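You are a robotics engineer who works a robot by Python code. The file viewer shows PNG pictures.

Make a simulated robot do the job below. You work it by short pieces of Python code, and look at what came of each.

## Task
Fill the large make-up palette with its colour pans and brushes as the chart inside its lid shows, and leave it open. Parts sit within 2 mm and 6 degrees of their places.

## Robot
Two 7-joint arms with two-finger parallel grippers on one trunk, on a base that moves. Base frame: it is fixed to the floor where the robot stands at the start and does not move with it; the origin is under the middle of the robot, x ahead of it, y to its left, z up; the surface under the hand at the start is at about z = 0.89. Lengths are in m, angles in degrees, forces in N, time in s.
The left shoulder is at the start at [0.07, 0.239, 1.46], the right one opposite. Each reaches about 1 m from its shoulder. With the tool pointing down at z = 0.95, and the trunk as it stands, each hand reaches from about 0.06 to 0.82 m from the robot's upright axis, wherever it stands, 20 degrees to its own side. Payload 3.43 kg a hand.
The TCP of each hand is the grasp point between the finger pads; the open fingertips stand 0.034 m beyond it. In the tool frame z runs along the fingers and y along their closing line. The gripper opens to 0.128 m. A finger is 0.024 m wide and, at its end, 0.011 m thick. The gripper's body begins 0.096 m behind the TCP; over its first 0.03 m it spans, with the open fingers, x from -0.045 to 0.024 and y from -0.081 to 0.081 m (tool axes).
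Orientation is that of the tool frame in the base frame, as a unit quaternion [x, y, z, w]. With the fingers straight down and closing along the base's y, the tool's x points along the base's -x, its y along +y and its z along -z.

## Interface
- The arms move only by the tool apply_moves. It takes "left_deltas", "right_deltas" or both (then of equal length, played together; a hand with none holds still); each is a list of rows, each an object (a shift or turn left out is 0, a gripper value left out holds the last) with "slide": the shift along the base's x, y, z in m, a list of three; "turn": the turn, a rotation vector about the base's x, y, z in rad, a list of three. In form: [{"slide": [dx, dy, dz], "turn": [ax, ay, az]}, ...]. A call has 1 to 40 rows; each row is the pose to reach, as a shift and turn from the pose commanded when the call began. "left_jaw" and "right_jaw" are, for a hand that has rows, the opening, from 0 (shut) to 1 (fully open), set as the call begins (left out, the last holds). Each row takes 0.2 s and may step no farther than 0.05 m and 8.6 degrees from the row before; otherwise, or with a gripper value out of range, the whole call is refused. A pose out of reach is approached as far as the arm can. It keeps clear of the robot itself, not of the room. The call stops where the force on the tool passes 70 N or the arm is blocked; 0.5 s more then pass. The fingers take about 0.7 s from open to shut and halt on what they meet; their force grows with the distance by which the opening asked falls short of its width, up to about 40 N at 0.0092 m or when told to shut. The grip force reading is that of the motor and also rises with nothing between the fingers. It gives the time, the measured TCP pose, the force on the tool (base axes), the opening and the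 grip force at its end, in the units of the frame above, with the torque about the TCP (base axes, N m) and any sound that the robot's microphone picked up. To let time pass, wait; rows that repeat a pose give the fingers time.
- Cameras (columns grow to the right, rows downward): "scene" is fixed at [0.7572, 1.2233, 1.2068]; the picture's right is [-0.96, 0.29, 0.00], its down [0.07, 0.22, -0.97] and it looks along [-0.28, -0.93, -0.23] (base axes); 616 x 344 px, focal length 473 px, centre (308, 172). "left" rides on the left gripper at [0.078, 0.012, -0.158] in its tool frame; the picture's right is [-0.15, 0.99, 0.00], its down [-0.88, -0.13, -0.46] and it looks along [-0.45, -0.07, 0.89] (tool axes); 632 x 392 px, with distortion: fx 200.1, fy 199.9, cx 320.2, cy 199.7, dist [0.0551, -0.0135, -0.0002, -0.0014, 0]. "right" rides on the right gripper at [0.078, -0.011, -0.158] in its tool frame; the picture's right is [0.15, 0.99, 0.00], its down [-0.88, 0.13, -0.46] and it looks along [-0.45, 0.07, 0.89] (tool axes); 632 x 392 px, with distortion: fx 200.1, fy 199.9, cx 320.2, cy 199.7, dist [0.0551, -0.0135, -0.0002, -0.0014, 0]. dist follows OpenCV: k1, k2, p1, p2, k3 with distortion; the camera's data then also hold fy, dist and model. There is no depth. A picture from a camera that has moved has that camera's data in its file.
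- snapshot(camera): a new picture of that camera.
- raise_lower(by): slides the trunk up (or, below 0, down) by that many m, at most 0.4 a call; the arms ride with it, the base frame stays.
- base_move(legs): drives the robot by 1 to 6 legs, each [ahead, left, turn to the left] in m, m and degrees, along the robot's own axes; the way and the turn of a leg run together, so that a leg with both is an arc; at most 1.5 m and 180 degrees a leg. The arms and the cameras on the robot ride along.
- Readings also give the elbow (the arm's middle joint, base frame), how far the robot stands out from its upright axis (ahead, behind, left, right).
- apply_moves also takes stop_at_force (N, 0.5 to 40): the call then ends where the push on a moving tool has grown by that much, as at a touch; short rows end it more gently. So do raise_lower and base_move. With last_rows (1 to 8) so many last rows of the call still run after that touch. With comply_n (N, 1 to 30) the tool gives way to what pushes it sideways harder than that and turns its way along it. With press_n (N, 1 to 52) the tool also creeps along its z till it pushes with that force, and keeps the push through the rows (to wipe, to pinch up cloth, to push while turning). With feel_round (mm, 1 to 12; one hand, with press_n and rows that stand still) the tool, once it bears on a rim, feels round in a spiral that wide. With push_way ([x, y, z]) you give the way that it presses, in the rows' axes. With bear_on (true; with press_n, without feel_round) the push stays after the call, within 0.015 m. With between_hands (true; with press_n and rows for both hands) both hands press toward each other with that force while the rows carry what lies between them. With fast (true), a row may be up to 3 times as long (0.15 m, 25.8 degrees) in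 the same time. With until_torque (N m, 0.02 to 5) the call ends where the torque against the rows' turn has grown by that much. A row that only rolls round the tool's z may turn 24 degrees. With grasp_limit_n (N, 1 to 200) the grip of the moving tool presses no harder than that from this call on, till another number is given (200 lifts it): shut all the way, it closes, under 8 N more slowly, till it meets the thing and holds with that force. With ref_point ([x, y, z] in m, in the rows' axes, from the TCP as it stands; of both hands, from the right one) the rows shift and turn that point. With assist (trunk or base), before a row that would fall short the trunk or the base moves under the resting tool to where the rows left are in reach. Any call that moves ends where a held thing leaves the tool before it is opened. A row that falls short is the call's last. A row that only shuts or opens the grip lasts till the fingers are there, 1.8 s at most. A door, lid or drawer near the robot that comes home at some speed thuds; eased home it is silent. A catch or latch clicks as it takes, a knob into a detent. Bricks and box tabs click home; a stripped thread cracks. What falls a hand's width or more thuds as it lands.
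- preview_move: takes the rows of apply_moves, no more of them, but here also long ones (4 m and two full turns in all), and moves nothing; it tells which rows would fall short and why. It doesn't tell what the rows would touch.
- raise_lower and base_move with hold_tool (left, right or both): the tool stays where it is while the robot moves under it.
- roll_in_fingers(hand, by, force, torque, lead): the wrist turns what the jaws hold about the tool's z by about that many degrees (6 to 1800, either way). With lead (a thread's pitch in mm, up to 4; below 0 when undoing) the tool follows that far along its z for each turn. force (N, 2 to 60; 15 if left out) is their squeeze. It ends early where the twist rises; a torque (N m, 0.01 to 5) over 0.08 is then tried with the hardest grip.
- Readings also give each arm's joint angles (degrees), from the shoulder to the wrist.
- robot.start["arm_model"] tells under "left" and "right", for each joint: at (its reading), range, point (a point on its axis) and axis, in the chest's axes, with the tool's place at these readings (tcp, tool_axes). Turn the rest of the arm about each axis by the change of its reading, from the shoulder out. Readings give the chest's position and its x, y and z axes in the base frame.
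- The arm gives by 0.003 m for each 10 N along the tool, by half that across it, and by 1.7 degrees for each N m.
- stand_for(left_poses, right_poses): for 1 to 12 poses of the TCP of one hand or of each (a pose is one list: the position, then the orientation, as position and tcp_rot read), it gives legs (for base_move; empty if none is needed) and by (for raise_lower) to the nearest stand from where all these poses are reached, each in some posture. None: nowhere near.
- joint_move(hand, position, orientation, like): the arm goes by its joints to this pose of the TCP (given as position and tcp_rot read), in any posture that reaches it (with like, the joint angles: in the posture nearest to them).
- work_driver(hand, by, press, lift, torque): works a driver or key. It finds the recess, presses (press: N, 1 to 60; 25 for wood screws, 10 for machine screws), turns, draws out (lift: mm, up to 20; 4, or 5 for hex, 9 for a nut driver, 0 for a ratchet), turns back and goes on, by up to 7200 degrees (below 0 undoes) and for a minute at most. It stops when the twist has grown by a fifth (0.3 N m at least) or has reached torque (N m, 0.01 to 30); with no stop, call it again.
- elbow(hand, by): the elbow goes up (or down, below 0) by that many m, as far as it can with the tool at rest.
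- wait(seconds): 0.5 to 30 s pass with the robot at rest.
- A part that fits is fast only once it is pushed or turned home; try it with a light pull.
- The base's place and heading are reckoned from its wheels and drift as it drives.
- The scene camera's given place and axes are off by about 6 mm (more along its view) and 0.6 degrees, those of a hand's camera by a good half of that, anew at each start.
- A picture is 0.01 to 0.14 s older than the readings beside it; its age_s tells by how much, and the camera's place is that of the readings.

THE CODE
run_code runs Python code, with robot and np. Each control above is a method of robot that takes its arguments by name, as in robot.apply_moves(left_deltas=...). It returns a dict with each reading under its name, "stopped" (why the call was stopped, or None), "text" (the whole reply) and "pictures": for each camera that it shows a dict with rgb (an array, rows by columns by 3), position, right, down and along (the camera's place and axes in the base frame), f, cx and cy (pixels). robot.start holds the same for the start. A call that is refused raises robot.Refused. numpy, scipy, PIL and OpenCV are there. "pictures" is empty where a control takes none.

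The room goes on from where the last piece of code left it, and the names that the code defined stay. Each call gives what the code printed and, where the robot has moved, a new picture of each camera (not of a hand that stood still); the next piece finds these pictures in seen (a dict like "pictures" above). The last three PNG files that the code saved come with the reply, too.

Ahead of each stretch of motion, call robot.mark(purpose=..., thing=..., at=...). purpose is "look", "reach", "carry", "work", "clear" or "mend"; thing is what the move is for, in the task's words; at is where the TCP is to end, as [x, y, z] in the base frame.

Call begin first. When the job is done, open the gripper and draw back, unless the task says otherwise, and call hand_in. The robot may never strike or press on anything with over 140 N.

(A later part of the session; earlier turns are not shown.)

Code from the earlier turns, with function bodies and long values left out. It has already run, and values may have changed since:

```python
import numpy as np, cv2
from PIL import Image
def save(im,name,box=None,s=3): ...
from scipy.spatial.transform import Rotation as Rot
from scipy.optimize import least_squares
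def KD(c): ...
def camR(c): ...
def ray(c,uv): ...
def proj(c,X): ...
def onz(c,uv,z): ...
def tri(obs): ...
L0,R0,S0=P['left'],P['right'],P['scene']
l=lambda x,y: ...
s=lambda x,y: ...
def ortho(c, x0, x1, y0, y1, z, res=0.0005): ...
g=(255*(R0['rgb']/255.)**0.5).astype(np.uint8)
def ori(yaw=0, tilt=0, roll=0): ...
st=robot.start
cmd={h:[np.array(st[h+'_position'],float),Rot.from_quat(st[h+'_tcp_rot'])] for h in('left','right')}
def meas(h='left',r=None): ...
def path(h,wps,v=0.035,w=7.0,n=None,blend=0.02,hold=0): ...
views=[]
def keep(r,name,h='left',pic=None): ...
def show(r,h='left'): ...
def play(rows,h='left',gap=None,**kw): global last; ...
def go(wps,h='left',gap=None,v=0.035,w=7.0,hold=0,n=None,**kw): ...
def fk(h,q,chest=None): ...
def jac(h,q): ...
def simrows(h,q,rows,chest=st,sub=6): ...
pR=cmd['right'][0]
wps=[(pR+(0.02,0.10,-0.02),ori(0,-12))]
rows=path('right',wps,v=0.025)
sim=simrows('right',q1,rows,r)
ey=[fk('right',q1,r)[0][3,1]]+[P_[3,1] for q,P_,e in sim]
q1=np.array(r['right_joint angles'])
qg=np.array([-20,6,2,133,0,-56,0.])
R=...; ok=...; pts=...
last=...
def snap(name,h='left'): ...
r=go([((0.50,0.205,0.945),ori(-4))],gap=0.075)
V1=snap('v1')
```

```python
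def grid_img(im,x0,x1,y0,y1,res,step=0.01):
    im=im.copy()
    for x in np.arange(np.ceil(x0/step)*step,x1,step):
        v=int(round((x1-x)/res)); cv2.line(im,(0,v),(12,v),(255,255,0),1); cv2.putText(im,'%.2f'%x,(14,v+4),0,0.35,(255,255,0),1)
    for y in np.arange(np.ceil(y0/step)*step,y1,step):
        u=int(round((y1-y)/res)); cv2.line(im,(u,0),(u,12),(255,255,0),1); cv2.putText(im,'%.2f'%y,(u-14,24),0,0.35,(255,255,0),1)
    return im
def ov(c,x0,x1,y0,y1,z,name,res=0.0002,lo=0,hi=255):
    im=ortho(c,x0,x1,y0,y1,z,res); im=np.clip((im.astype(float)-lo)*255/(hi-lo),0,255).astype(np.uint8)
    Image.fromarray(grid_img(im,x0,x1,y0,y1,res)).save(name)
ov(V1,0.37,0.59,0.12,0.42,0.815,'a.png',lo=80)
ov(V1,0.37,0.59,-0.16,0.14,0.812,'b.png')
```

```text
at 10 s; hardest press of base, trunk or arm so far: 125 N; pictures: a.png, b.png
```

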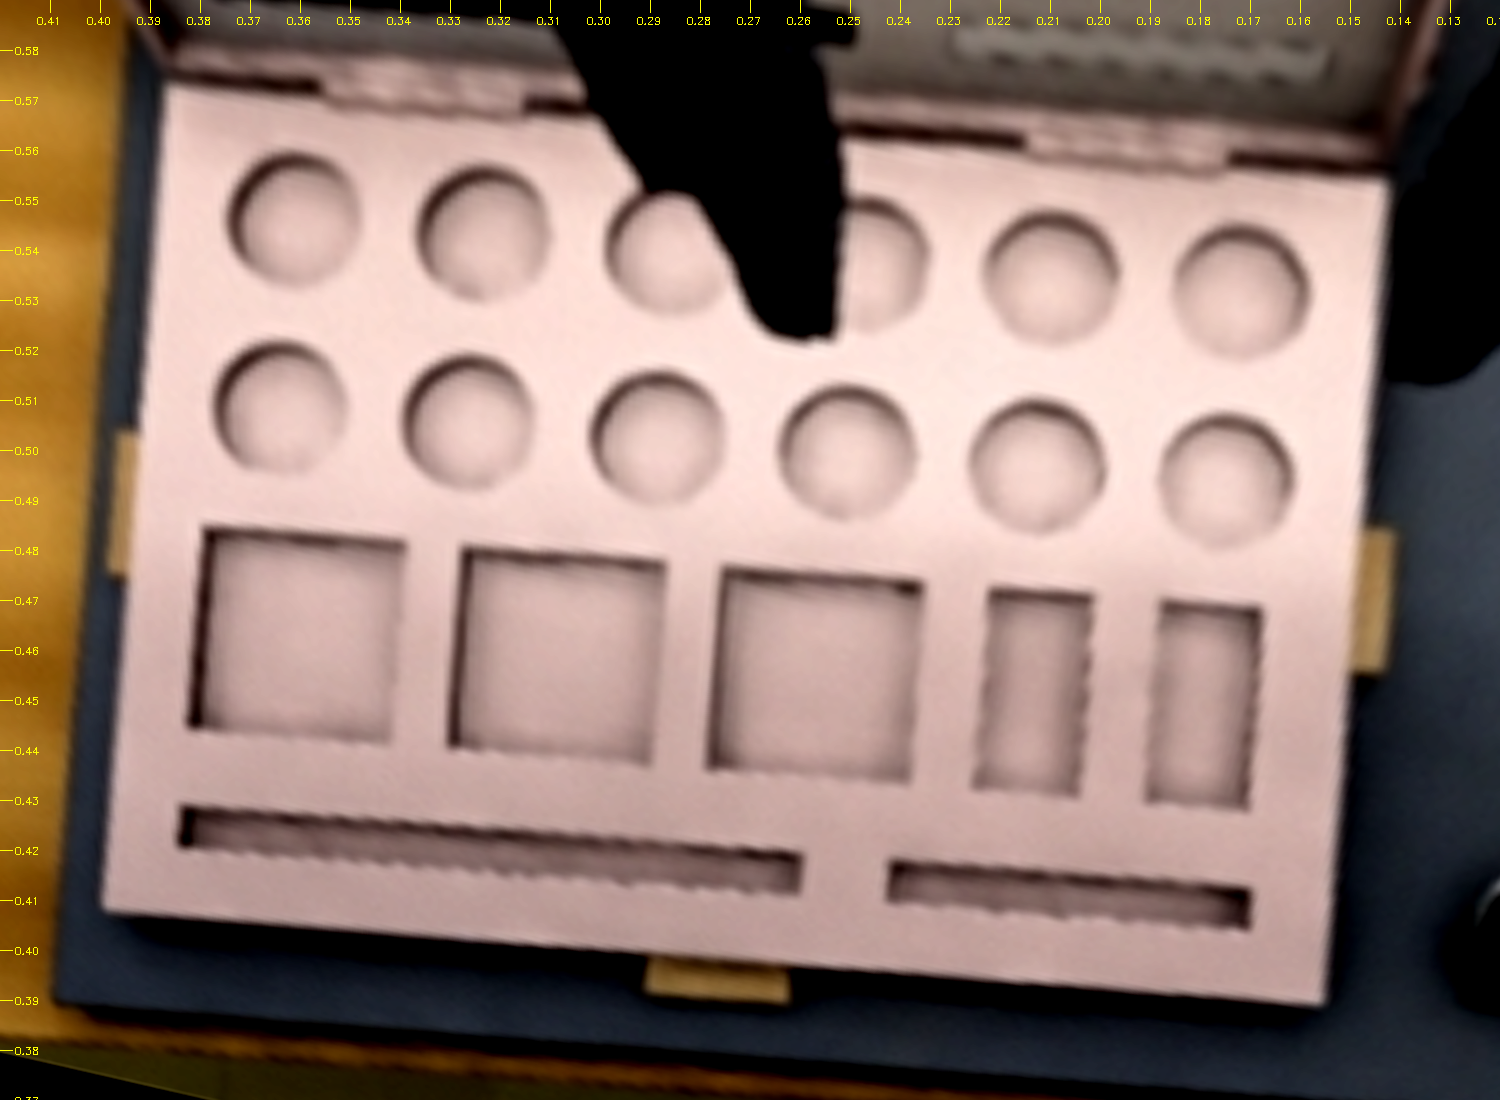

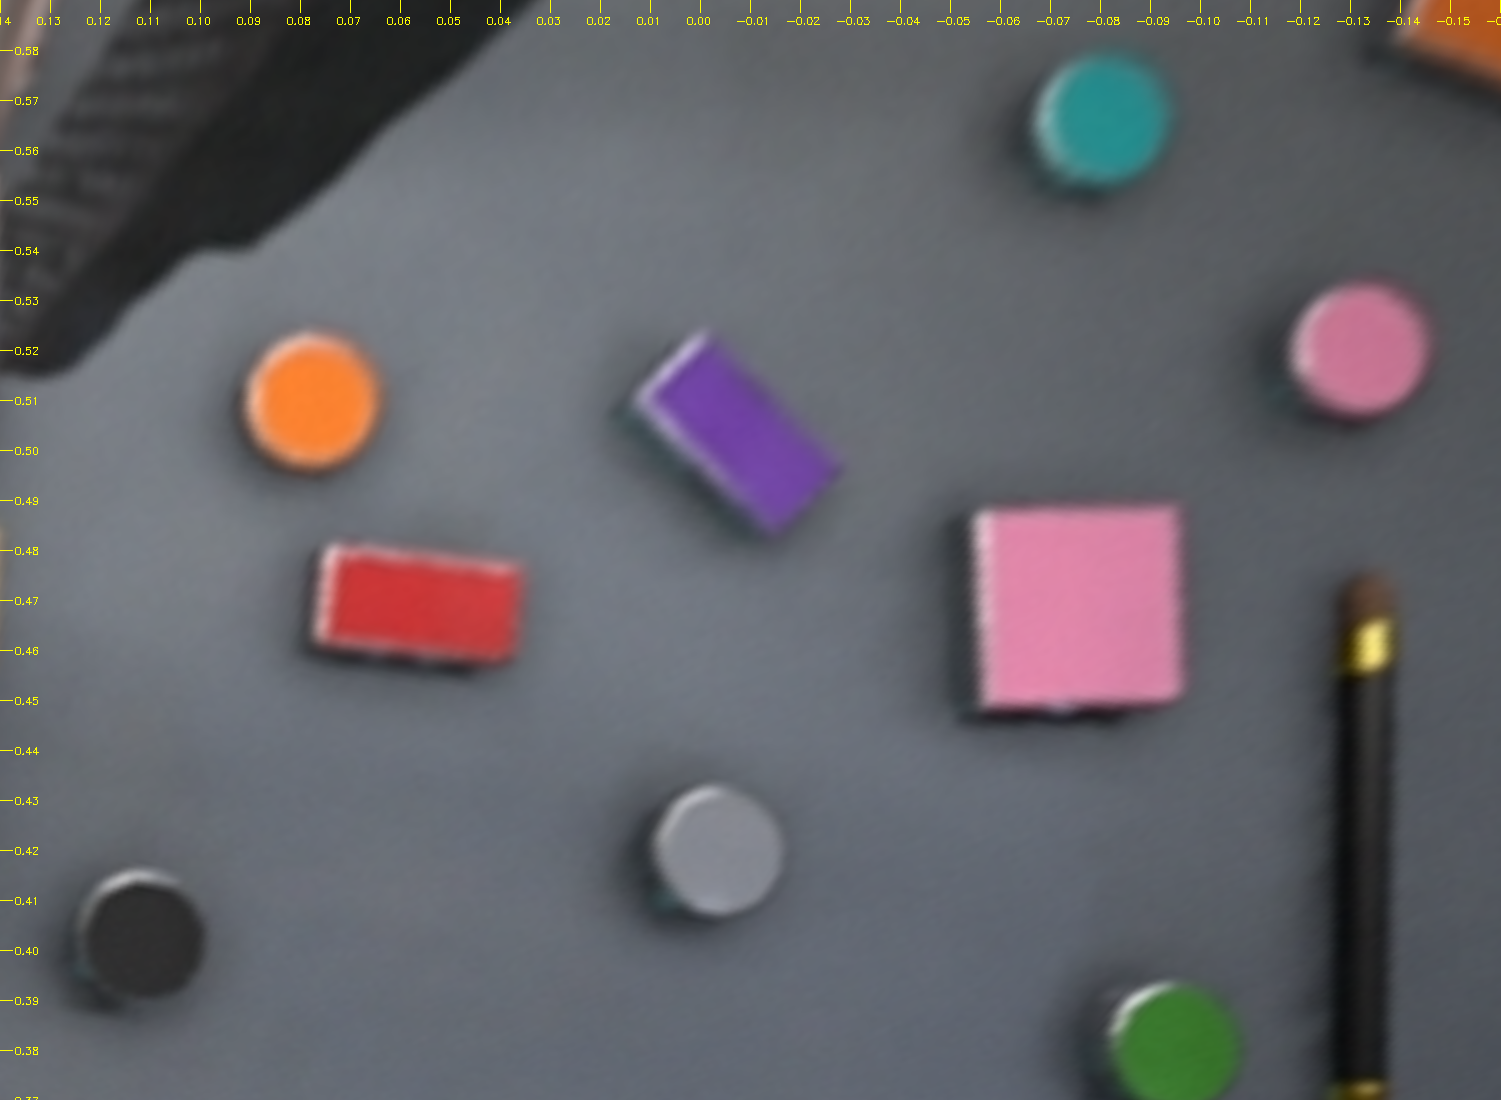

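```python
from scipy.ndimage import map_coordinates, gaussian_filter1d, gaussian_filter, label, binary_dilation, minimum_filter
def mk(c,pos,Rm):
    d=dict(c); d['position']=np.array(pos); d['right'],d['down'],d['along']=Rm[:,0].copy(),Rm[:,1].copy(),Rm[:,2].copy(); return d
def pert(c,x):  # x: mm, deg (base axes)
    return mk(c,c['position']+np.array(x[:3])*1e-3,Rot.from_rotvec(np.radians(x[3:6])).as_matrix()@camR(c))
# palette model in mm; u toward hinge from near edge, v to the left from middle
PM=dict(px=398.7,py=277.0,pz=815.0,yaw=-4.5,hw=122.8,r=13.6,u1=140.0,u2=102.2,v0=0.0,pit=37.95)
def o2p(col,row):
    X=np.array([590-row*0.2-PM['px'],420-col*0.2-PM['py']]); a=np.radians(PM['yaw'])
    return np.array([X[0]*np.cos(a)+X[1]*np.sin(a),-X[0]*np.sin(a)+X[1]*np.cos(a)])
for n,(cc,rr),hu,hv in [('q0',(298,635),20.5,20.5),('q1',(558,655),20.5,20.5),('q2',(817,675),20.5,20.5),('q3',(1035,692),20.5,10.6),('q4',(1205,705),20.5,10.6),('s0',(491,850),4.4,62.5),('s1',(1070,895),4.4,36.5)]:
    u,v=o2p(cc,rr); PM[n+'u']=u;PM[n+'v']=v;PM[n+'hu']=hu;PM[n+'hv']=hv
PM['u1']=o2p(295,219)[0];PM['u2']=o2p(281,408)[0]
print({k:round(v,1) for k,v in PM.items()})
RECTS=['q0','q1','q2','q3','q4','s0','s1']
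def p2w(M,uv,dz=0):
    uv=np.atleast_2d(uv); a=np.radians(M['yaw']);c_,s_=np.cos(a),np.sin(a)
    return np.c_[M['px']+uv[:,0]*c_-uv[:,1]*s_,M['py']+uv[:,0]*s_+uv[:,1]*c_,np.full(len(uv),M['pz']+dz)]*1e-3
def well_uv(M,n):
    if n[0] in 'ab': return np.array([M['u1' if n[0]=='a' else 'u2'],M['v0']+(2.5-int(n[1]))*M['pit']])
    return np.array([M[n+'u'],M[n+'v']])
NA=28; ANG=np.arange(NA)*2*np.pi/NA
def pal_pts(M):
    Pn=[];Nn=[];G=[]   # normal points away from the top surface
    t=np.linspace(-0.96,0.96,70); Pn.append(np.c_[0*t,t*M['hw']]);Nn.append(np.tile([-1,0],(70,1)));G+=['o']*70
    t=np.linspace(5,155,46)
    for sg in(1,-1): Pn.append(np.c_[t,0*t+sg*M['hw']]);Nn.append(np.tile([0,sg],(46,1)));G+=['o']*46
    d=np.c_[np.cos(ANG),np.sin(ANG)]
    for a in 'ab':
        for i in range(6): Pn.append(well_uv(M,a+str(i))+M['r']*d);Nn.append(-d);G+=[a+str(i)]*NA
    for n in RECTS:
        c0=well_uv(M,n);hu,hv=M[n+'hu'],M[n+'hv']
        nu={'q':10,'s':1}[n[0]]; nv={'q0':10,'q1':10,'q2':10,'q3':5,'q4':5,'s0':34,'s1':20}[n]
        for sg in(1,-1):
            t=np.linspace(-1,1,nv)*(hv-3.5);Pn.append(c0+np.c_[0*t+sg*hu,t]);Nn.append(np.tile([-sg,0],(nv,1)));G+=[n]*nv
            t=np.linspace(-1,1,nu)*(hu-3.5) if nu>1 else np.zeros(1);Pn.append(c0+np.c_[t,0*t+sg*hv]);Nn.append(np.tile([0,-sg],(nu,1)));G+=[n]*nu
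    Pn=np.vstack(Pn);Nn=np.vstack(Nn).astype(float)
    X=p2w(M,Pn); N=(p2w(M,Pn+Nn)-X)*1e3
    return X,N,np.array(G)
def edge_meas(c,X,N,img,rng=2.5,minstr=3.0,sgn=-1):
    uv=proj(c,X); Tn=np.cross(N,[0,0,1.]); tt=proj(c,X+Tn*1e-4)-uv; tt/=np.linalg.norm(tt,axis=1)[:,None]+1e-12
    nn=np.c_[-tt[:,1],tt[:,0]]; nn*=np.sign(((proj(c,X+N*1e-4)-uv)*nn).sum(1))[:,None]
    s_=np.arange(-rng-1,rng+1.01,0.1); prof=0
    for k in(-0.8,0,0.8):
        pp=uv[:,None,:]+s_[None,:,None]*nn[:,None,:]+k*tt[:,None,:]
        prof=prof+map_coordinates(img,[pp[...,1],pp[...,0]],order=3,mode='nearest')/3
    g=sgn*gaussian_filter1d(prof,4,axis=1,order=1,mode='nearest')*10
    gi=g[:,10:-10]; k=gi.argmax(1); ok=(k>0)&(k<gi.shape[1]-1); ii=np.arange(len(k)); k=np.clip(k,1,gi.shape[1]-2)
    a,b,d=gi[ii,k-1],gi[ii,k],gi[ii,k+1]; off=s_[10:-10][k]+0.1*0.5*(a-d)/np.minimum(a-2*b+d,-1e-9)
    H,W=img.shape; ok&=(b>minstr)&(uv[:,0]>5)&(uv[:,0]<W-6)&(uv[:,1]>5)&(uv[:,1]<H-6)
    return uv+off[:,None]*nn,nn,b,ok,prof
def hand_mask(c,grow=3):
    # fingers and body in the picture, from a nominal model
    m=np.zeros(c['rgb'].shape[:2],np.uint8); g=c['gap']/2; cn=CN[c['hand']]
    for sg in(1,-1):
        for (z0,z1,th,w0) in[(0.034,-0.008,0.012,0.013),(-0.004,-0.09,0.021,0.016)]:
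            pts=np.array([[x,sg*(g+y),z] for x in(-w0,w0) for y in(-0.0005,th) for z in(z0,z1)])
            cv2.fillConvexPoly(m,cv2.convexHull(proj(cn,pts).astype(np.int32)),1)
    poly=[(135,300),(165,262),(476,228),(512,262),(600,350),(600,392),(60,392)] if c['hand']=='left' else [(75,270),(130,230),(490,268),(545,325),(600,392),(0,392),(0,350)]
    cv2.fillPoly(m,[np.array(poly,np.int32)],1)
    return binary_dilation(m,iterations=grow)
CN={'left':mk(L0,[0.078,0.012,-0.158],camR(dict(right=[-0.1457,0.9893,0.0],down=[-0.88,-0.1294,-0.4555],along=[-0.4505,-0.0665,0.8903]))),
    'right':mk(R0,[0.078,-0.011,-0.158],camR(dict(right=[0.1457,0.9893,0.0],down=[-0.88,0.1294,-0.4555],along=[-0.4505,0.0665,0.8903])))}
def gray(c): return c['rgb'].astype(float)@[0.35,0.5,0.15]
filled=[]
def pal_meas(c,cc,M,rng=2.5):
    X,N,G=pal_pts(M); uv,nn,b,ok,prof=edge_meas(cc,X,N,gray(c),rng)
    if 'mask' not in c: c['mask']=hand_mask(c)
    ui=np.clip(np.round(uv).astype(int),0,[631,391]); ok&=~c['mask'][ui[:,1],ui[:,0]]
    ok&=prof[:,:10].mean(1)>c.get('minb',110)
    ok&=~np.isin(G,c.get('filled',[]))
    vd=X-cc['position']; vd/=np.abs(vd[:,2:3]); wall=-(vd*N).sum(1)   # >0: wall seen
    return dict(idx=np.where(ok)[0],uv=uv[ok],nn=nn[ok],st=b[ok],wall=wall[ok],G=G[ok])
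def pal_res(cc,X,m,B):
    e=((m['uv']-proj(cc,X[m['idx']]))*m['nn']).sum(1)
    w=np.clip(m['wall']/0.15,0,1); bias=np.where(m['G']=='o',B[0],B[1]*w+B[2]*(1-w))
    sig=np.sqrt(0.12**2+(1.2/m['st'])**2)
    return (e-bias)/sig
def draw(c,cc,M,m,name,box,s=4):
    im=cv2.resize(c['rgb'],None,fx=s,fy=s,interpolation=cv2.INTER_CUBIC); X,N,G=pal_pts(M)
    for p in proj(cc,X): 
        if abs(p).max()<2000: cv2.circle(im,(int((p[0]+.5)*s),int((p[1]+.5)*s)),1,(0,0,255),-1)
    if m is not None:
        for p in m['uv']: cv2.circle(im,(int((p[0]+.5)*s),int((p[1]+.5)*s)),1,(0,255,0),-1)
    Image.fromarray(im[box[1]*s:box[3]*s,box[0]*s:box[2]*s]).save(name)
m=pal_meas(V1,V1,PM); print(len(m['idx']))
im=V1['rgb'].copy(); im[V1['mask']]=im[V1['mask']]//2+np.array([60,0,0],np.uint8)
draw(dict(V1,rgb=im),V1,PM,m,'a.png',(230,20,500,260),5)
```

```text
{'px': 398.7, 'py': 277.0, 'pz': 815.0, 'yaw': -4.5, 'hw': 122.8, 'r': 13.6, 'u1': np.float64(140.5), 'u2': np.float64(102.6), 'v0': 0.0, 'pit': 38.0, 'q0u': np.float64(57.6), 'q0v': np.float64(88.2), 'q0hu': 20.5, 'q0hv': 20.5, 'q1u': np.float64(57.7), 'q1v': np.float64(36.0), 'q1hu': 20.5, 'q1hv': 20.5, 'q2u': np.float64(57.7), 'q2v': np.float64(-15.9), 'q2hu': 20.5, 'q2hv': 20.5, 'q3u': np.float64(57.8), 'q3v': np.float64(-59.7), 'q3hu': 20.5, 'q3hv': 10.6, 'q4u': np.float64(57.8), 'q4v': np.float64(-93.8), 'q4hu': 20.5, 'q4hv': 10.6, 's0u': np.float64(17.7), 's0v': np.float64(46.3), 's0hu': 4.4, 's0hv': 62.5, 's1u': np.float64(17.8), 's1v': np.float64(-69.8), 's1hu': 4.4, 's1hv': 36.5}
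754
at 10 s; hardest press of base, trunk or arm so far: 125 N; pictures: a.png
```

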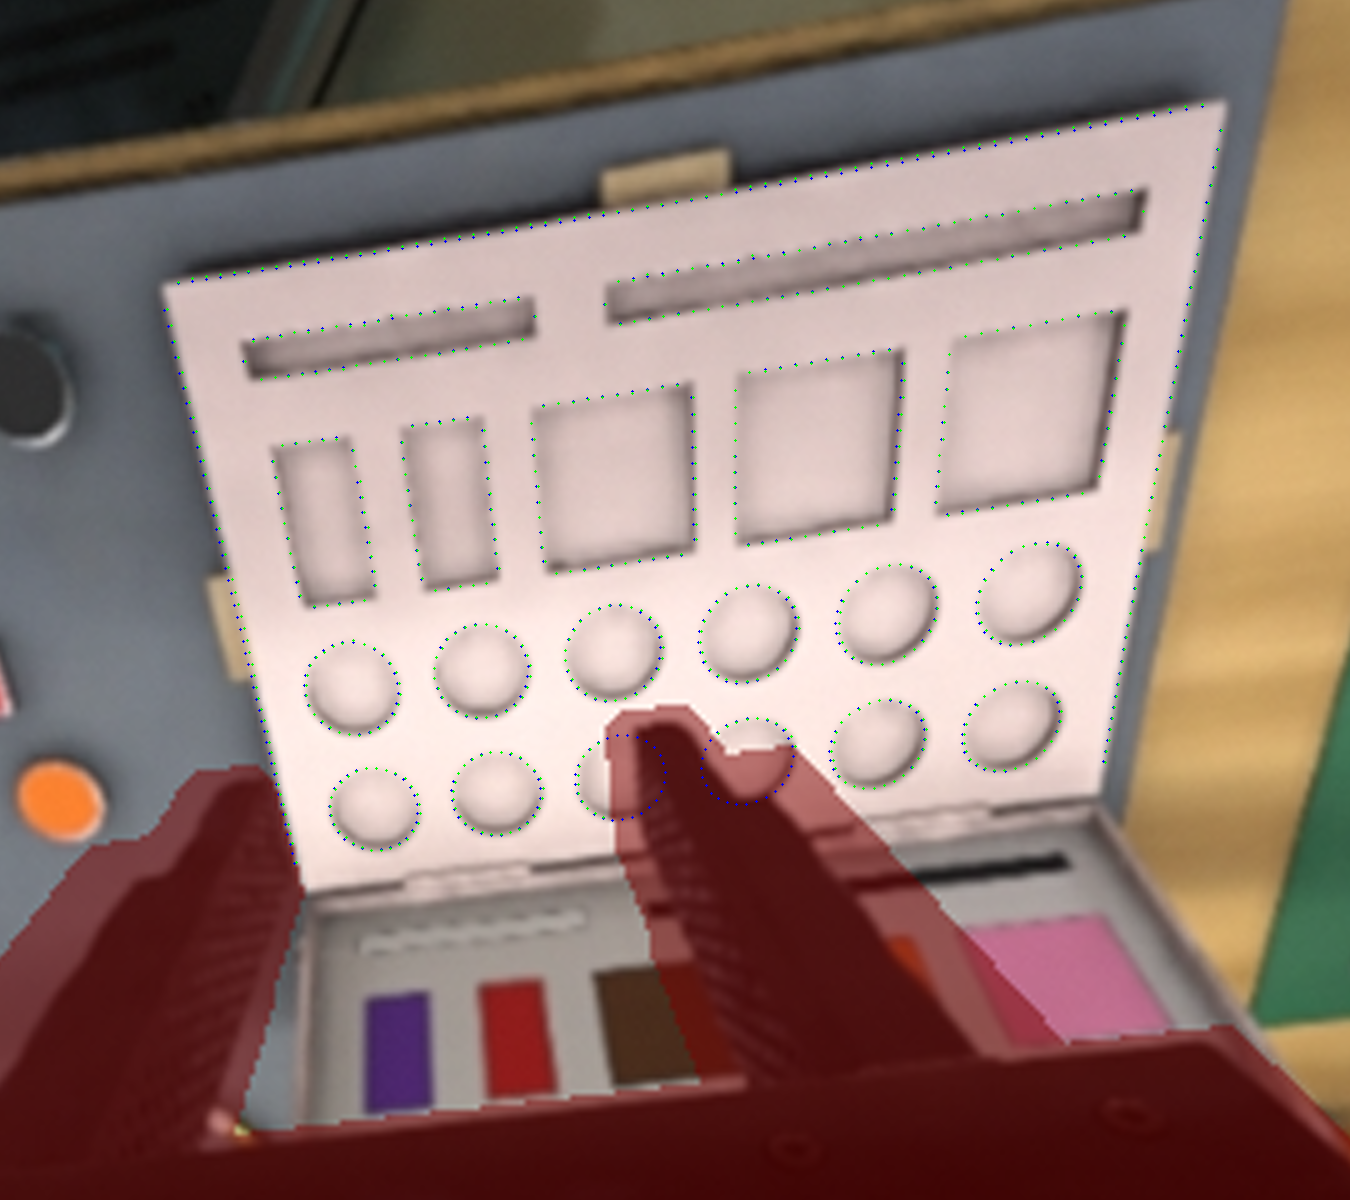

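```python
PANS={'orangeR':[510,78],'redQ':[469.5,56],'purpleQ':[503,-9],'pinkQ':[469,-76],'pinkR':[520,-132],'teal':[566,-81],'green':[381,-96],
'tan':[624,-92],'blue':[640,-23],'yellow':[654,24],'redR':[576,80],'orangeQ':[595,-164],'brownQ':[658,157]}
ZP=[811.5]
def blob(cc,xy,z,half=None,name=None,rgb=None,res=0.00025,mask=None,dbg=False):
    half=half or (0.036 if name.endswith('Q') else 0.022)
    x,y=xy[0]*1e-3,xy[1]*1e-3
    im=ortho(cc,x-half,x+half,y-half,y+half,z*1e-3,res).astype(float); n=im.shape[0]; m_=im.shape[1]
    ch=im-im.mean(2,keepdims=True); k=int(0.004/res)
    c0=np.median(ch[n//2-k:n//2+k,m_//2-k:m_//2+k].reshape(-1,3),0)
    bg=np.array([-6,-1,7.])
    if np.linalg.norm(c0-bg)<18: return None
    w=(ch-bg)@(c0-bg)/((c0-bg)@(c0-bg))
    lab,_=label(w>0.5); L_=lab==lab[n//2,m_//2]
    if lab[n//2,m_//2]==0 or L_[0].any() or L_[-1].any() or L_[:,0].any() or L_[:,-1].any(): return None
    ww=np.clip((w-0.3)/0.4,0,1)*binary_dilation(L_,iterations=6)
    I,J=np.mgrid[:n,:m_]; A=ww.sum(); ci,cj=(ww*I).sum()/A,(ww*J).sum()/A
    X=np.array([x+half-ci*res,y+half-cj*res,z*1e-3])
    ii,jj=np.nonzero(L_); pts=np.c_[x+half-ii*res,y+half-jj*res,np.full(len(ii),z*1e-3)]
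    uv=proj(cc,pts[::7]); ui=np.round(uv).astype(int)
    if ui.min()<2 or ui[:,0].max()>cc['rgb'].shape[1]-3 or ui[:,1].max()>cc['rgb'].shape[0]-3: return None
    if mask is not None and mask[ui[:,1],ui[:,0]].any(): return None
    dx=-(I-ci)*res*1e3; dy=-(J-cj)*res*1e3; Z=dx+1j*dy
    a2=np.degrees(np.angle((ww*Z**2).sum()))/2; a4=np.degrees(np.angle(-(ww*Z**4).sum()))/4
    return dict(X=X,uv=proj(cc,X)[0],area=A*(res*1e3)**2,a2=a2,a4=a4,col=np.median(im[L_],0))
def pan_meas(c,cc,names):
    out={}
    if 'mask' not in c: c['mask']=hand_mask(c)
    for n in names:
        if n in c.get('gone',[]): continue
        p=np.array(PANS[n],float); b=None
        uv=proj(cc,[p[0]*1e-3,p[1]*1e-3,ZP[0]*1e-3])[0]
        if not(0<uv[0]<631 and 0<uv[1]<391): continue
        for it in range(2):
            b=blob(cc,p,ZP[0],name=n,mask=c['mask'])
            if b is None: break
            p=b['X'][:2]*1e3
        ex={'redQ':750,'purpleQ':750}.get(n,1520 if n.endswith('Q') else 490)
        if b is not None and 0.8<b['area']/ex<1.2: out[n]=b
    return out
cR0=keep(st,'r_start','right'); 
for c in views:
    pm=pan_meas(c,c,PANS); print(c['name'])
    for n,b in pm.items(): print('   ',n,np.round(b['X'][:2]*1e3,1),round(b['area']),round(b['a2'],1),round(b['a4'],1))
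```

```text
start
    orangeR [510.3  77.9] 465 -42.1 21.4
    redQ [469.7  56.6] 655 85.8 41.9
    purpleQ [503.9  -7.5] 653 45.5 1.2
    pinkQ [469.5 -75.8] 1514 -32.3 1.4
    pinkR [ 521.1 -132.4] 497 -39.8 29.9
    teal [567.1 -80.8] 411 -29.6 -2.6
    green [380.8 -95. ] 451 -57.4 38.7
    tan [625.7 -93.8] 497 -28.6 44.9
    blue [642.9 -25.2] 425 -23.1 23.9
    redR [577.7  79.1] 445 -80.1 24.3
    orangeQ [ 595.5 -167. ] 1497 -77.9 -23.4
r_ease
    teal [562.8 -79.3] 463 -12.7 -20.6
    tan [623.6 -93.6] 513 -89.5 44.2
    blue [641.3 -22.2] 470 27.1 40.5
    yellow [656.3  28. ] 484 4.3 -40.4
    redR [573.7  86.2] 492 49.3 -18.7
    orangeQ [ 591.7 -167.5] 1515 6.3 -22.5
r_park
    purpleQ [503.2   0.2] 691 45.8 2.7
    pinkQ [467.7 -70.2] 1541 -53.7 1.0
    pinkR [ 520.5 -129. ] 502 55.4 33.9
    teal [568.  -76.1] 442 -73.7 44.0
    tan [627.3 -90.8] 507 62.3 34.6
    blue [645.2 -19.7] 466 74.1 39.9
    orangeQ [ 596.1 -164.4] 1490 84.3 -23.3
v0
    orangeR [510.2  76.4] 465 -41.3 1.5
    redQ [469.8  54.7] 664 85.8 41.9
    purpleQ [504.   -9.1] 650 45.0 -0.0
    pinkQ [469.7 -77.5] 1508 -36.9 1.3
    pinkR [ 521.3 -133.9] 501 -43.1 26.7
    teal [567.2 -82.5] 410 -20.3 6.7
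    green [381.  -96.7] 454 -62.8 30.9
    tan [626.  -95.6] 503 -16.0 36.6
    blue [642.9 -26.9] 414 -11.3 35.0
    redR [578.   77.4] 456 -30.1 32.7
    orangeQ [ 595.3 -168.4] 1543 -70.5 -23.6
v1
    orangeR [509.7  76.9] 458 -52.8 -4.7
    redQ [469.2  55.3] 671 84.4 40.6
    purpleQ [503.2  -8.8] 636 44.9 0.3
    pinkQ [468.8 -76.9] 1497 -22.4 1.3
    pinkR [ 520.3 -133.4] 502 -33.4 24.7
    teal [566.4 -81.9] 426 -17.2 -31.1
    green [380. -96.] 460 -47.3 40.5
    orangeQ [ 594.2 -168.2] 1551 -73.3 -22.3
r_start
    redQ [461.8  65.3] 721 83.9 38.7
    purpleQ [496.9  -0.7] 712 45.6 1.6
    pinkR [ 514.3 -130. ] 515 60.3 14.4
    teal [562.1 -76.8] 465 55.1 6.9
    tan [622.6 -91.1] 508 44.2 0.0
    blue [640.4 -19.9] 485 32.3 -14.4
    yellow [655.6  30. ] 483 16.9 25.9
    redR [573.2  88.2] 480 41.7 -44.3
    orangeQ [ 590.9 -165. ] 1522 -24.1 -22.8
at 10 s; hardest press of base, trunk or arm so far: 125 N; pictures: none, as the robot has not moved
```

```python
r=go([((0.506,0.095,0.90),None),((0.509,0.078,0.866),ori(-4.5))],gap=0.044)
V2=snap('v2'); print(V2['tR'].inv().apply(V2['position']-V2['tp']))
save(V2['rgb'],'a.png',(130,0,632,270),3)
```

```text
left t 12.2 pos [0.5082 0.0747 0.8659] err mm [-0.8 -3.3 -0.1] rot err [ 0.11 -0.23  0.26] F [0.8, 0.8, -0.7] gap 0.0441 gf 0.1 stopped None
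[ 0.0761  0.0122 -0.1576]
at 12 s; hardest press of base, trunk or arm so far: 125 N; pictures: scene, left, a.png
```

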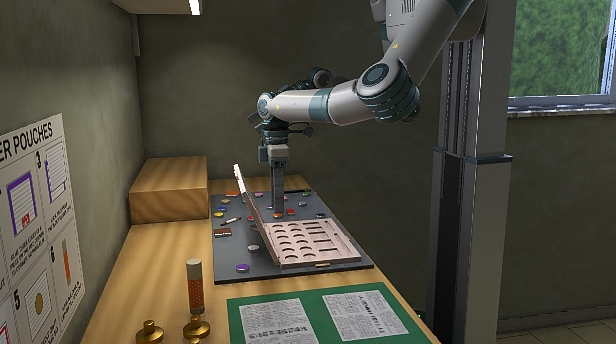

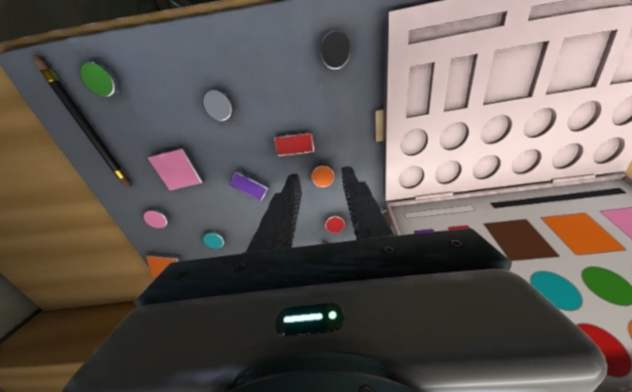

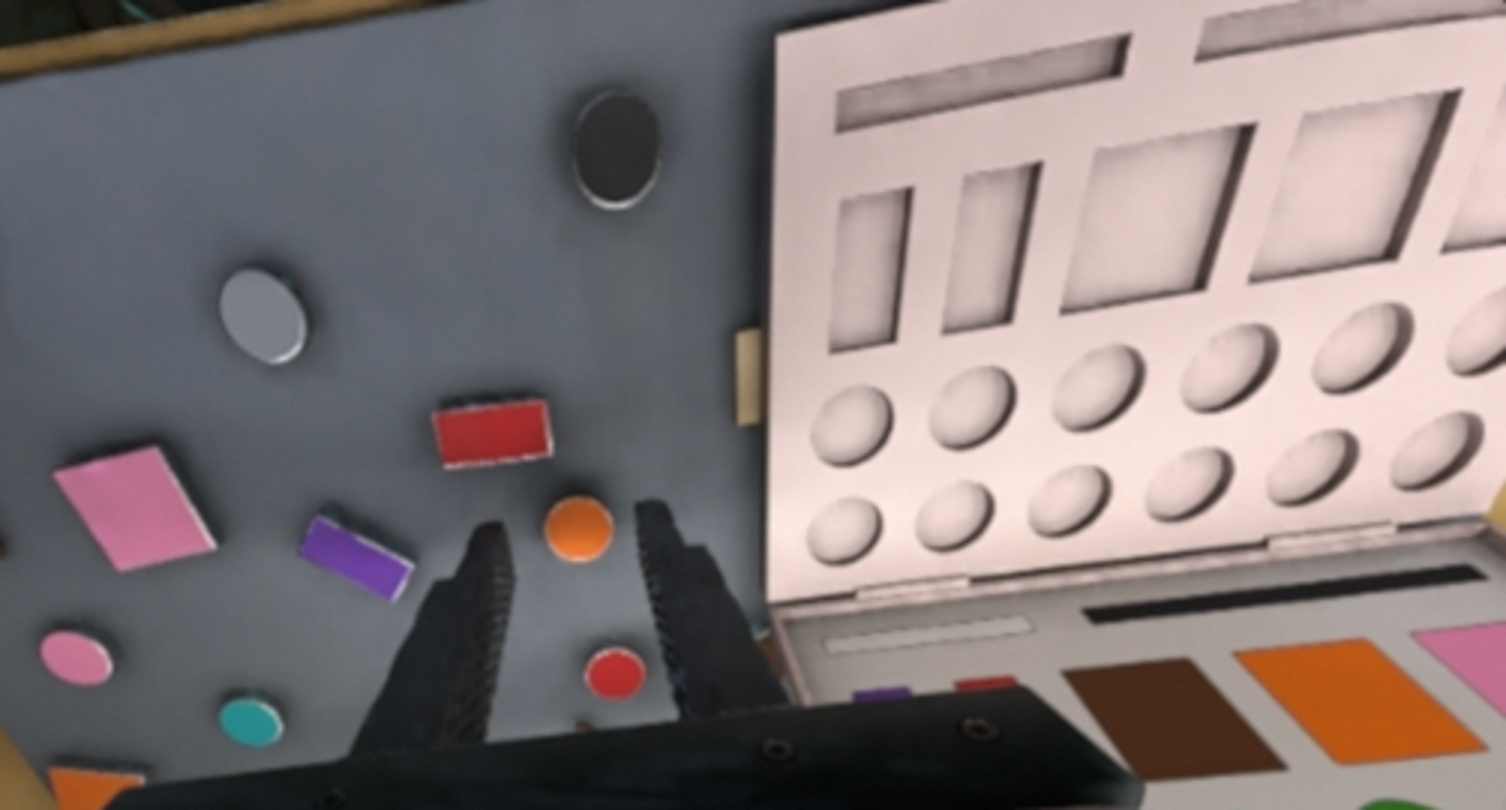

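```python
from scipy.sparse import lil_matrix
MK=list(PM.keys()); BI=[0.,0.,0.]; MOUNT=np.zeros(6)
def mounted(c,mt):
    Rt=c['tR']; return mk(c,c['position']+Rt.apply(mt[:3]*1e-3),(Rt*Rot.from_rotvec(np.radians(mt[3:]))*Rt.inv()).as_matrix()@camR(c))
def est(c): return pert(mounted(c,MOUNT),c.get('x',np.zeros(6)))
def BA(vs,rounds=2,verbose=True,fixdims=False):
    global MOUNT,BI
    names=list(PANS)
    for rd in range(rounds):
        ms=[pal_meas(c,est(c),PM,rng=2.5 if rd==0 else 1.5) for c in vs]; pms=[pan_meas(c,est(c),names) for c in vs]
        x0=np.r_[[PM[k] for k in MK],BI,MOUNT,ZP[0],np.ravel([PANS[n] for n in names]),np.ravel([c.get('x',np.zeros(6)) for c in vs])]
        nM=len(MK); o1=nM+10; o2=o1+2*len(names)
        def f(x):
            M=dict(zip(MK,x[:nM])); B=x[nM:nM+3]; mt=x[nM+3:nM+9]; zp=x[nM+9]; PP=x[o1:o2].reshape(-1,2); X=pal_pts(M)[0]; R_=[]
            for i,c in enumerate(vs):
                xv=x[o2+6*i:o2+6*i+6]; cc=pert(mounted(c,mt),xv)
                e=pal_res(cc,X,ms[i],B); R_.append(0.5*np.sign(e)*np.sqrt(2*2.25*(np.sqrt(1+e*e/2.25)-1)))
                for n,b in pms[i].items(): R_.append((proj(cc,np.r_[PP[names.index(n)],zp]*1e-3)[0]-b['uv'])/0.15)
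                R_.append(xv/np.array([0.8,0.8,0.6,0.1,0.1,0.1]))
            R_.append(mt/np.array([3,3,3,.35,.35,.35])); R_.append(B/0.3); R_.append((x[o1:o2]-x0[o1:o2])/30); R_.append((x[:nM]-x0[:nM])/10)
            return np.concatenate(R_)
        so=least_squares(f,x0,method='lm',diff_step=None,max_nfev=12*len(x0),xtol=1e-6,ftol=1e-5); x=so.x
        PM.update(zip(MK,x[:nM])); BI=x[nM:nM+3]; MOUNT=x[nM+3:nM+9]; ZP[0]=x[nM+9]
        for k,n in enumerate(names): PANS[n]=list(x[o1+2*k:o1+2*k+2])
        for i,c in enumerate(vs): c['x']=x[o2+6*i:o2+6*i+6]
    sd=np.sqrt(np.diag(np.linalg.inv(so.jac.T@so.jac)))
    if verbose:
        print({k:(round(float(PM[k]),2)) for k in MK}); print('sd',np.round(sd[:10],2)); print('bias',BI,'mount',MOUNT,sd[nM+3:nM+9],'zp',ZP,sd[nM+9])
        X=pal_pts(PM)[0]
        for i,c in enumerate(vs):
            cc=est(c); e=pal_res(cc,X,ms[i],BI)
            pe=[proj(cc,np.r_[PANS[n],ZP[0]]*1e-3)[0]-b['uv'] for n,b in pms[i].items()]
            print(c['name'],np.round(c['x'],2),len(e),'rms',round(float(np.sqrt(np.mean(e**2))),2),'pans',len(pe),np.round(np.sqrt(np.mean(np.square(pe))),2) if pe else '')
import time; t0=time.time()
LV=[c for c in views if c['hand']=='left']
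BA(LV); print(time.time()-t0)
print({n:np.round(v,1) for n,v in PANS.items()})
draw(V2,est(V2),PM,pal_meas(V2,est(V2),PM),'a.png',(360,0,632,220),5)
```

```text
{'px': 401.39, 'py': 276.96, 'pz': 814.79, 'yaw': -4.47, 'hw': 122.06, 'r': 13.19, 'u1': 140.82, 'u2': 102.81, 'v0': -0.02, 'pit': 38.01, 'q0u': 57.93, 'q0v': 88.0, 'q0hu': 20.21, 'q0hv': 20.23, 'q1u': 57.94, 'q1v': 35.91, 'q1hu': 20.19, 'q1hv': 20.39, 'q2u': 57.93, 'q2v': -16.02, 'q2hu': 20.19, 'q2hv': 20.33, 'q3u': 57.94, 'q3v': -60.04, 'q3hu': 20.19, 'q3hv': 10.35, 'q4u': 57.95, 'q4v': -93.99, 'q4hu': 20.16, 'q4hv': 10.26, 's0u': 18.06, 's0v': 45.96, 's0hu': 4.13, 's0hv': 62.01, 's1u': 18.0, 's1v': -69.93, 's1hu': 4.2, 's1hv': 36.12}
sd [2.73 2.72 3.01 0.23 0.37 0.05 0.41 0.31 0.04 0.11]
bias [ 0.4179 -0.3484 -0.2142] mount [-0.8322  0.3855 -0.0772  0.1935 -0.281   0.0759] [2.6944 2.7095 2.8742 0.0579 0.0677 0.2259] zp [np.float64(812.6021439969533)] 3.018776284803865
start [-0.19 -0.22 -0.5  -0.05  0.02 -0.01] 790 rms 1.36 pans 11 0.06
v0 [-0.14  1.29 -0.07 -0.    0.01 -0.06] 790 rms 1.31 pans 11 0.06
v1 [ 0.51 -0.07  0.08  0.06 -0.02  0.04] 753 rms 1.16 pans 8 0.06
v2 [-0.18 -1.    0.49 -0.03 -0.05  0.03] 584 rms 1.34 pans 7 0.09
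7.14564847946167
{'orangeR': array([512.6,  76.4]), 'redQ': array([471.8,  55. ]), 'purpleQ': array([505.9,  -9.2]), 'pinkQ': array([471.5, -77.6]), 'pinkR': array([ 523. , -134.6]), 'teal': array([569.3, -83.2]), 'green': array([382.7, -96.2]), 'tan': array([628.1, -96.7]), 'blue': array([645.2, -27.7]), 'yellow': array([654.,  24.]), 'redR': array([580.1,  77.4]), 'orangeQ': array([ 597.4, -170. ]), 'brownQ': array([658., 157.])}
at 12 s; hardest press of base, trunk or arm so far: 125 N; pictures: a.png
```

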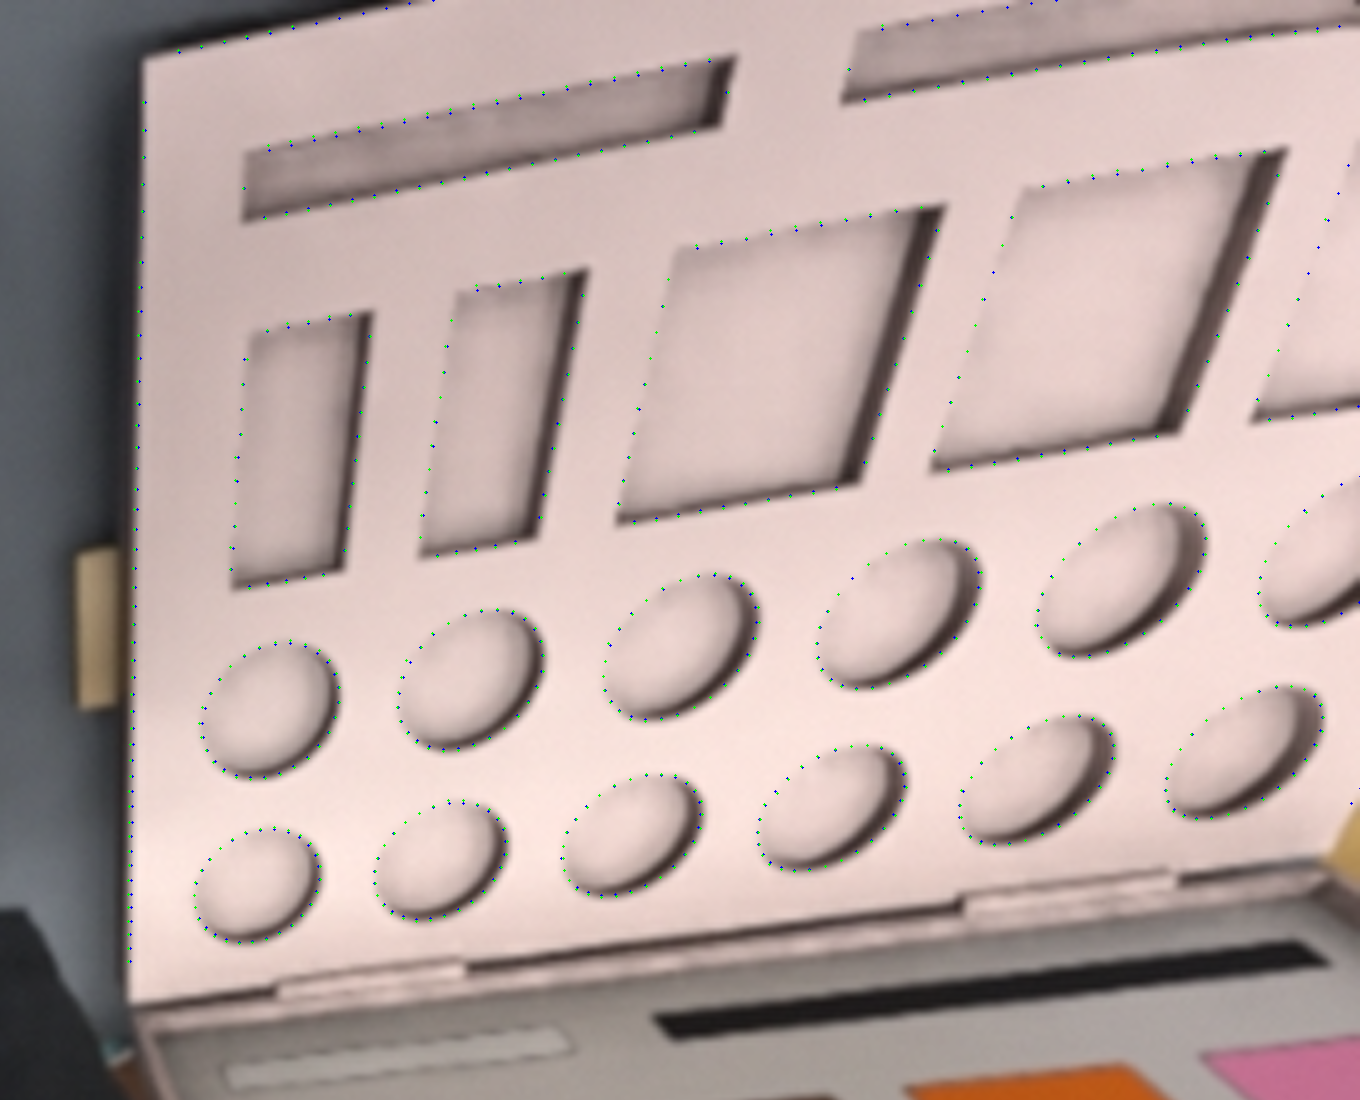

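```python
import matplotlib; matplotlib.use('Agg'); import matplotlib.pyplot as plt
cc=est(V2); g=gray(V2)
fig,ax=plt.subplots(2,3,figsize=(16,9)); ax=ax.ravel()
for a,n in zip(ax,['q1','q2','s1']):
    c0=well_uv(PM,n); dz=np.arange(-10,4,0.1); hw_=12 if n[0]=='q' else 1.5
    pr=[np.mean([map_coordinates(g,proj(cc,p2w(PM,c0+[du,PM[n+'hv']],d)).T[::-1],order=3) for du in np.linspace(-hw_,hw_,9)]) for d in dz]
    a.plot(dz,pr); a.set_title(n); a.grid()
# mat near edge across views
for c in LV:
    e_=est(c); out=[]
    for v in (-250,-200,-150):
        us=np.arange(-35,-5,0.2); pr=[]
        for u in us:
            X=p2w(PM,np.c_[np.full(9,u),v+np.linspace(-15,15,9)],-9); uv=proj(e_,X)
            pr.append(np.mean(map_coordinates(c['rgb'][...,2].astype(float),uv.T[::-1],order=3)))
        d=np.gradient(pr); out.append(round(us[d.argmax()],1))
    print(c['name'],'camera u,z',np.round(e_['position'],4),out)
# scene: side of palette, purple pan
sg=gray(S0)
ax[3].imshow(S0['rgb'][255:280,230:258],interpolation='nearest'); ax[4].imshow(S0['rgb'][238:256,242:266],interpolation='nearest'); ax[5].imshow(S0['rgb'][250:275,290:325],interpolation='nearest')
plt.tight_layout(); plt.savefig('a.png'); plt.close()
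save((255*(V2['rgb']/255.)**0.6).astype(np.uint8),'b.png',(270,120,380,215),12)
```

```text
Traceback (most recent call last):
  File "code19", line 2, in <module>
    import matplotlib; matplotlib.use('Agg'); import matplotlib.pyplot as plt
    ^^^^^^^^^^^^^^^^^
ModuleNotFoundError: No module named 'matplotlib'
at 12 s; hardest press of base, trunk or arm so far: 125 N; pictures: none, as the robot has not moved
```

```python
cc=est(V2); g=gray(V2)
for n in ['q1','q2','s1']:
    c0=well_uv(PM,n); dz=np.arange(-8,3,0.5); hw_=12 if n[0]=='q' else 1.5
    pr=[np.mean([map_coordinates(g,proj(cc,p2w(PM,c0+[du,PM[n+'hv']],d)).T[::-1],order=3) for du in np.linspace(-hw_,hw_,9)]) for d in dz]
    print(n,[(float(a),int(b)) for a,b in zip(dz,pr)])
for c in LV:
    e_=est(c); out=[]
    for v in (-250,-200,-150):
        us=np.arange(-35,-5,0.2); pr=[]
        for u in us:
            X=p2w(PM,np.c_[np.full(9,u),v+np.linspace(-15,15,9)],-9); uv=proj(e_,X)
            pr.append(np.mean(map_coordinates(c['rgb'][...,2].astype(float),uv.T[::-1],order=3)))
        d=np.gradient(pr); out.append(round(us[d.argmax()],1))
    print(c['name'],'camera',np.round(e_['position'],4),out)
Image.fromarray(S0['rgb'][236:284,228:330]).resize((102*15,48*15),Image.NEAREST).save('a.png')
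save((255*(V2['rgb']/255.)**0.6).astype(np.uint8),'b.png',(270,120,380,215),12)
```

```text
q1 [(-8.0, 191), (-7.5, 187), (-7.0, 183), (-6.5, 178), (-6.0, 175), (-5.5, 169), (-5.0, 156), (-4.5, 132), (-4.0, 103), (-3.5, 81), (-3.0, 74), (-2.5, 76), (-2.0, 81), (-1.5, 84), (-1.0, 89), (-0.5, 106), (0.0, 138), (0.5, 177), (1.0, 207), (1.5, 220), (2.0, 222), (2.5, 221)]
q2 [(-8.0, 178), (-7.5, 174), (-7.0, 171), (-6.5, 167), (-6.0, 163), (-5.5, 156), (-5.0, 144), (-4.5, 124), (-4.0, 101), (-3.5, 80), (-3.0, 69), (-2.5, 66), (-2.0, 67), (-1.5, 70), (-1.0, 77), (-0.5, 95), (0.0, 123), (0.5, 158), (1.0, 189), (1.5, 208), (2.0, 215), (2.5, 216)]
s1 [(-8.0, 117), (-7.5, 113), (-7.0, 111), (-6.5, 109), (-6.0, 108), (-5.5, 105), (-5.0, 100), (-4.5, 90), (-4.0, 77), (-3.5, 64), (-3.0, 56), (-2.5, 52), (-2.0, 51), (-1.5, 52), (-1.0, 58), (-0.5, 75), (0.0, 103), (0.5, 136), (1.0, 167), (1.5, 189), (2.0, 199), (2.5, 201)]
start camera [0.4558 0.3072 1.2247] [np.float64(-20.6), np.float64(-20.6), np.float64(-20.8)]
v0 camera [0.4512 0.291  1.2111] [np.float64(-20.6), np.float64(-20.8), np.float64(-20.8)]
v1 camera [0.4242 0.2196 1.103 ] [np.float64(-21.0), np.float64(-21.0), np.float64(-21.0)]
v2 camera [0.4333 0.0915 1.0238] [np.float64(-20.4), np.float64(-20.0), np.float64(-12.8)]
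at 12 s; hardest press of base, trunk or arm so far: 125 N; pictures: a.png, b.png
```

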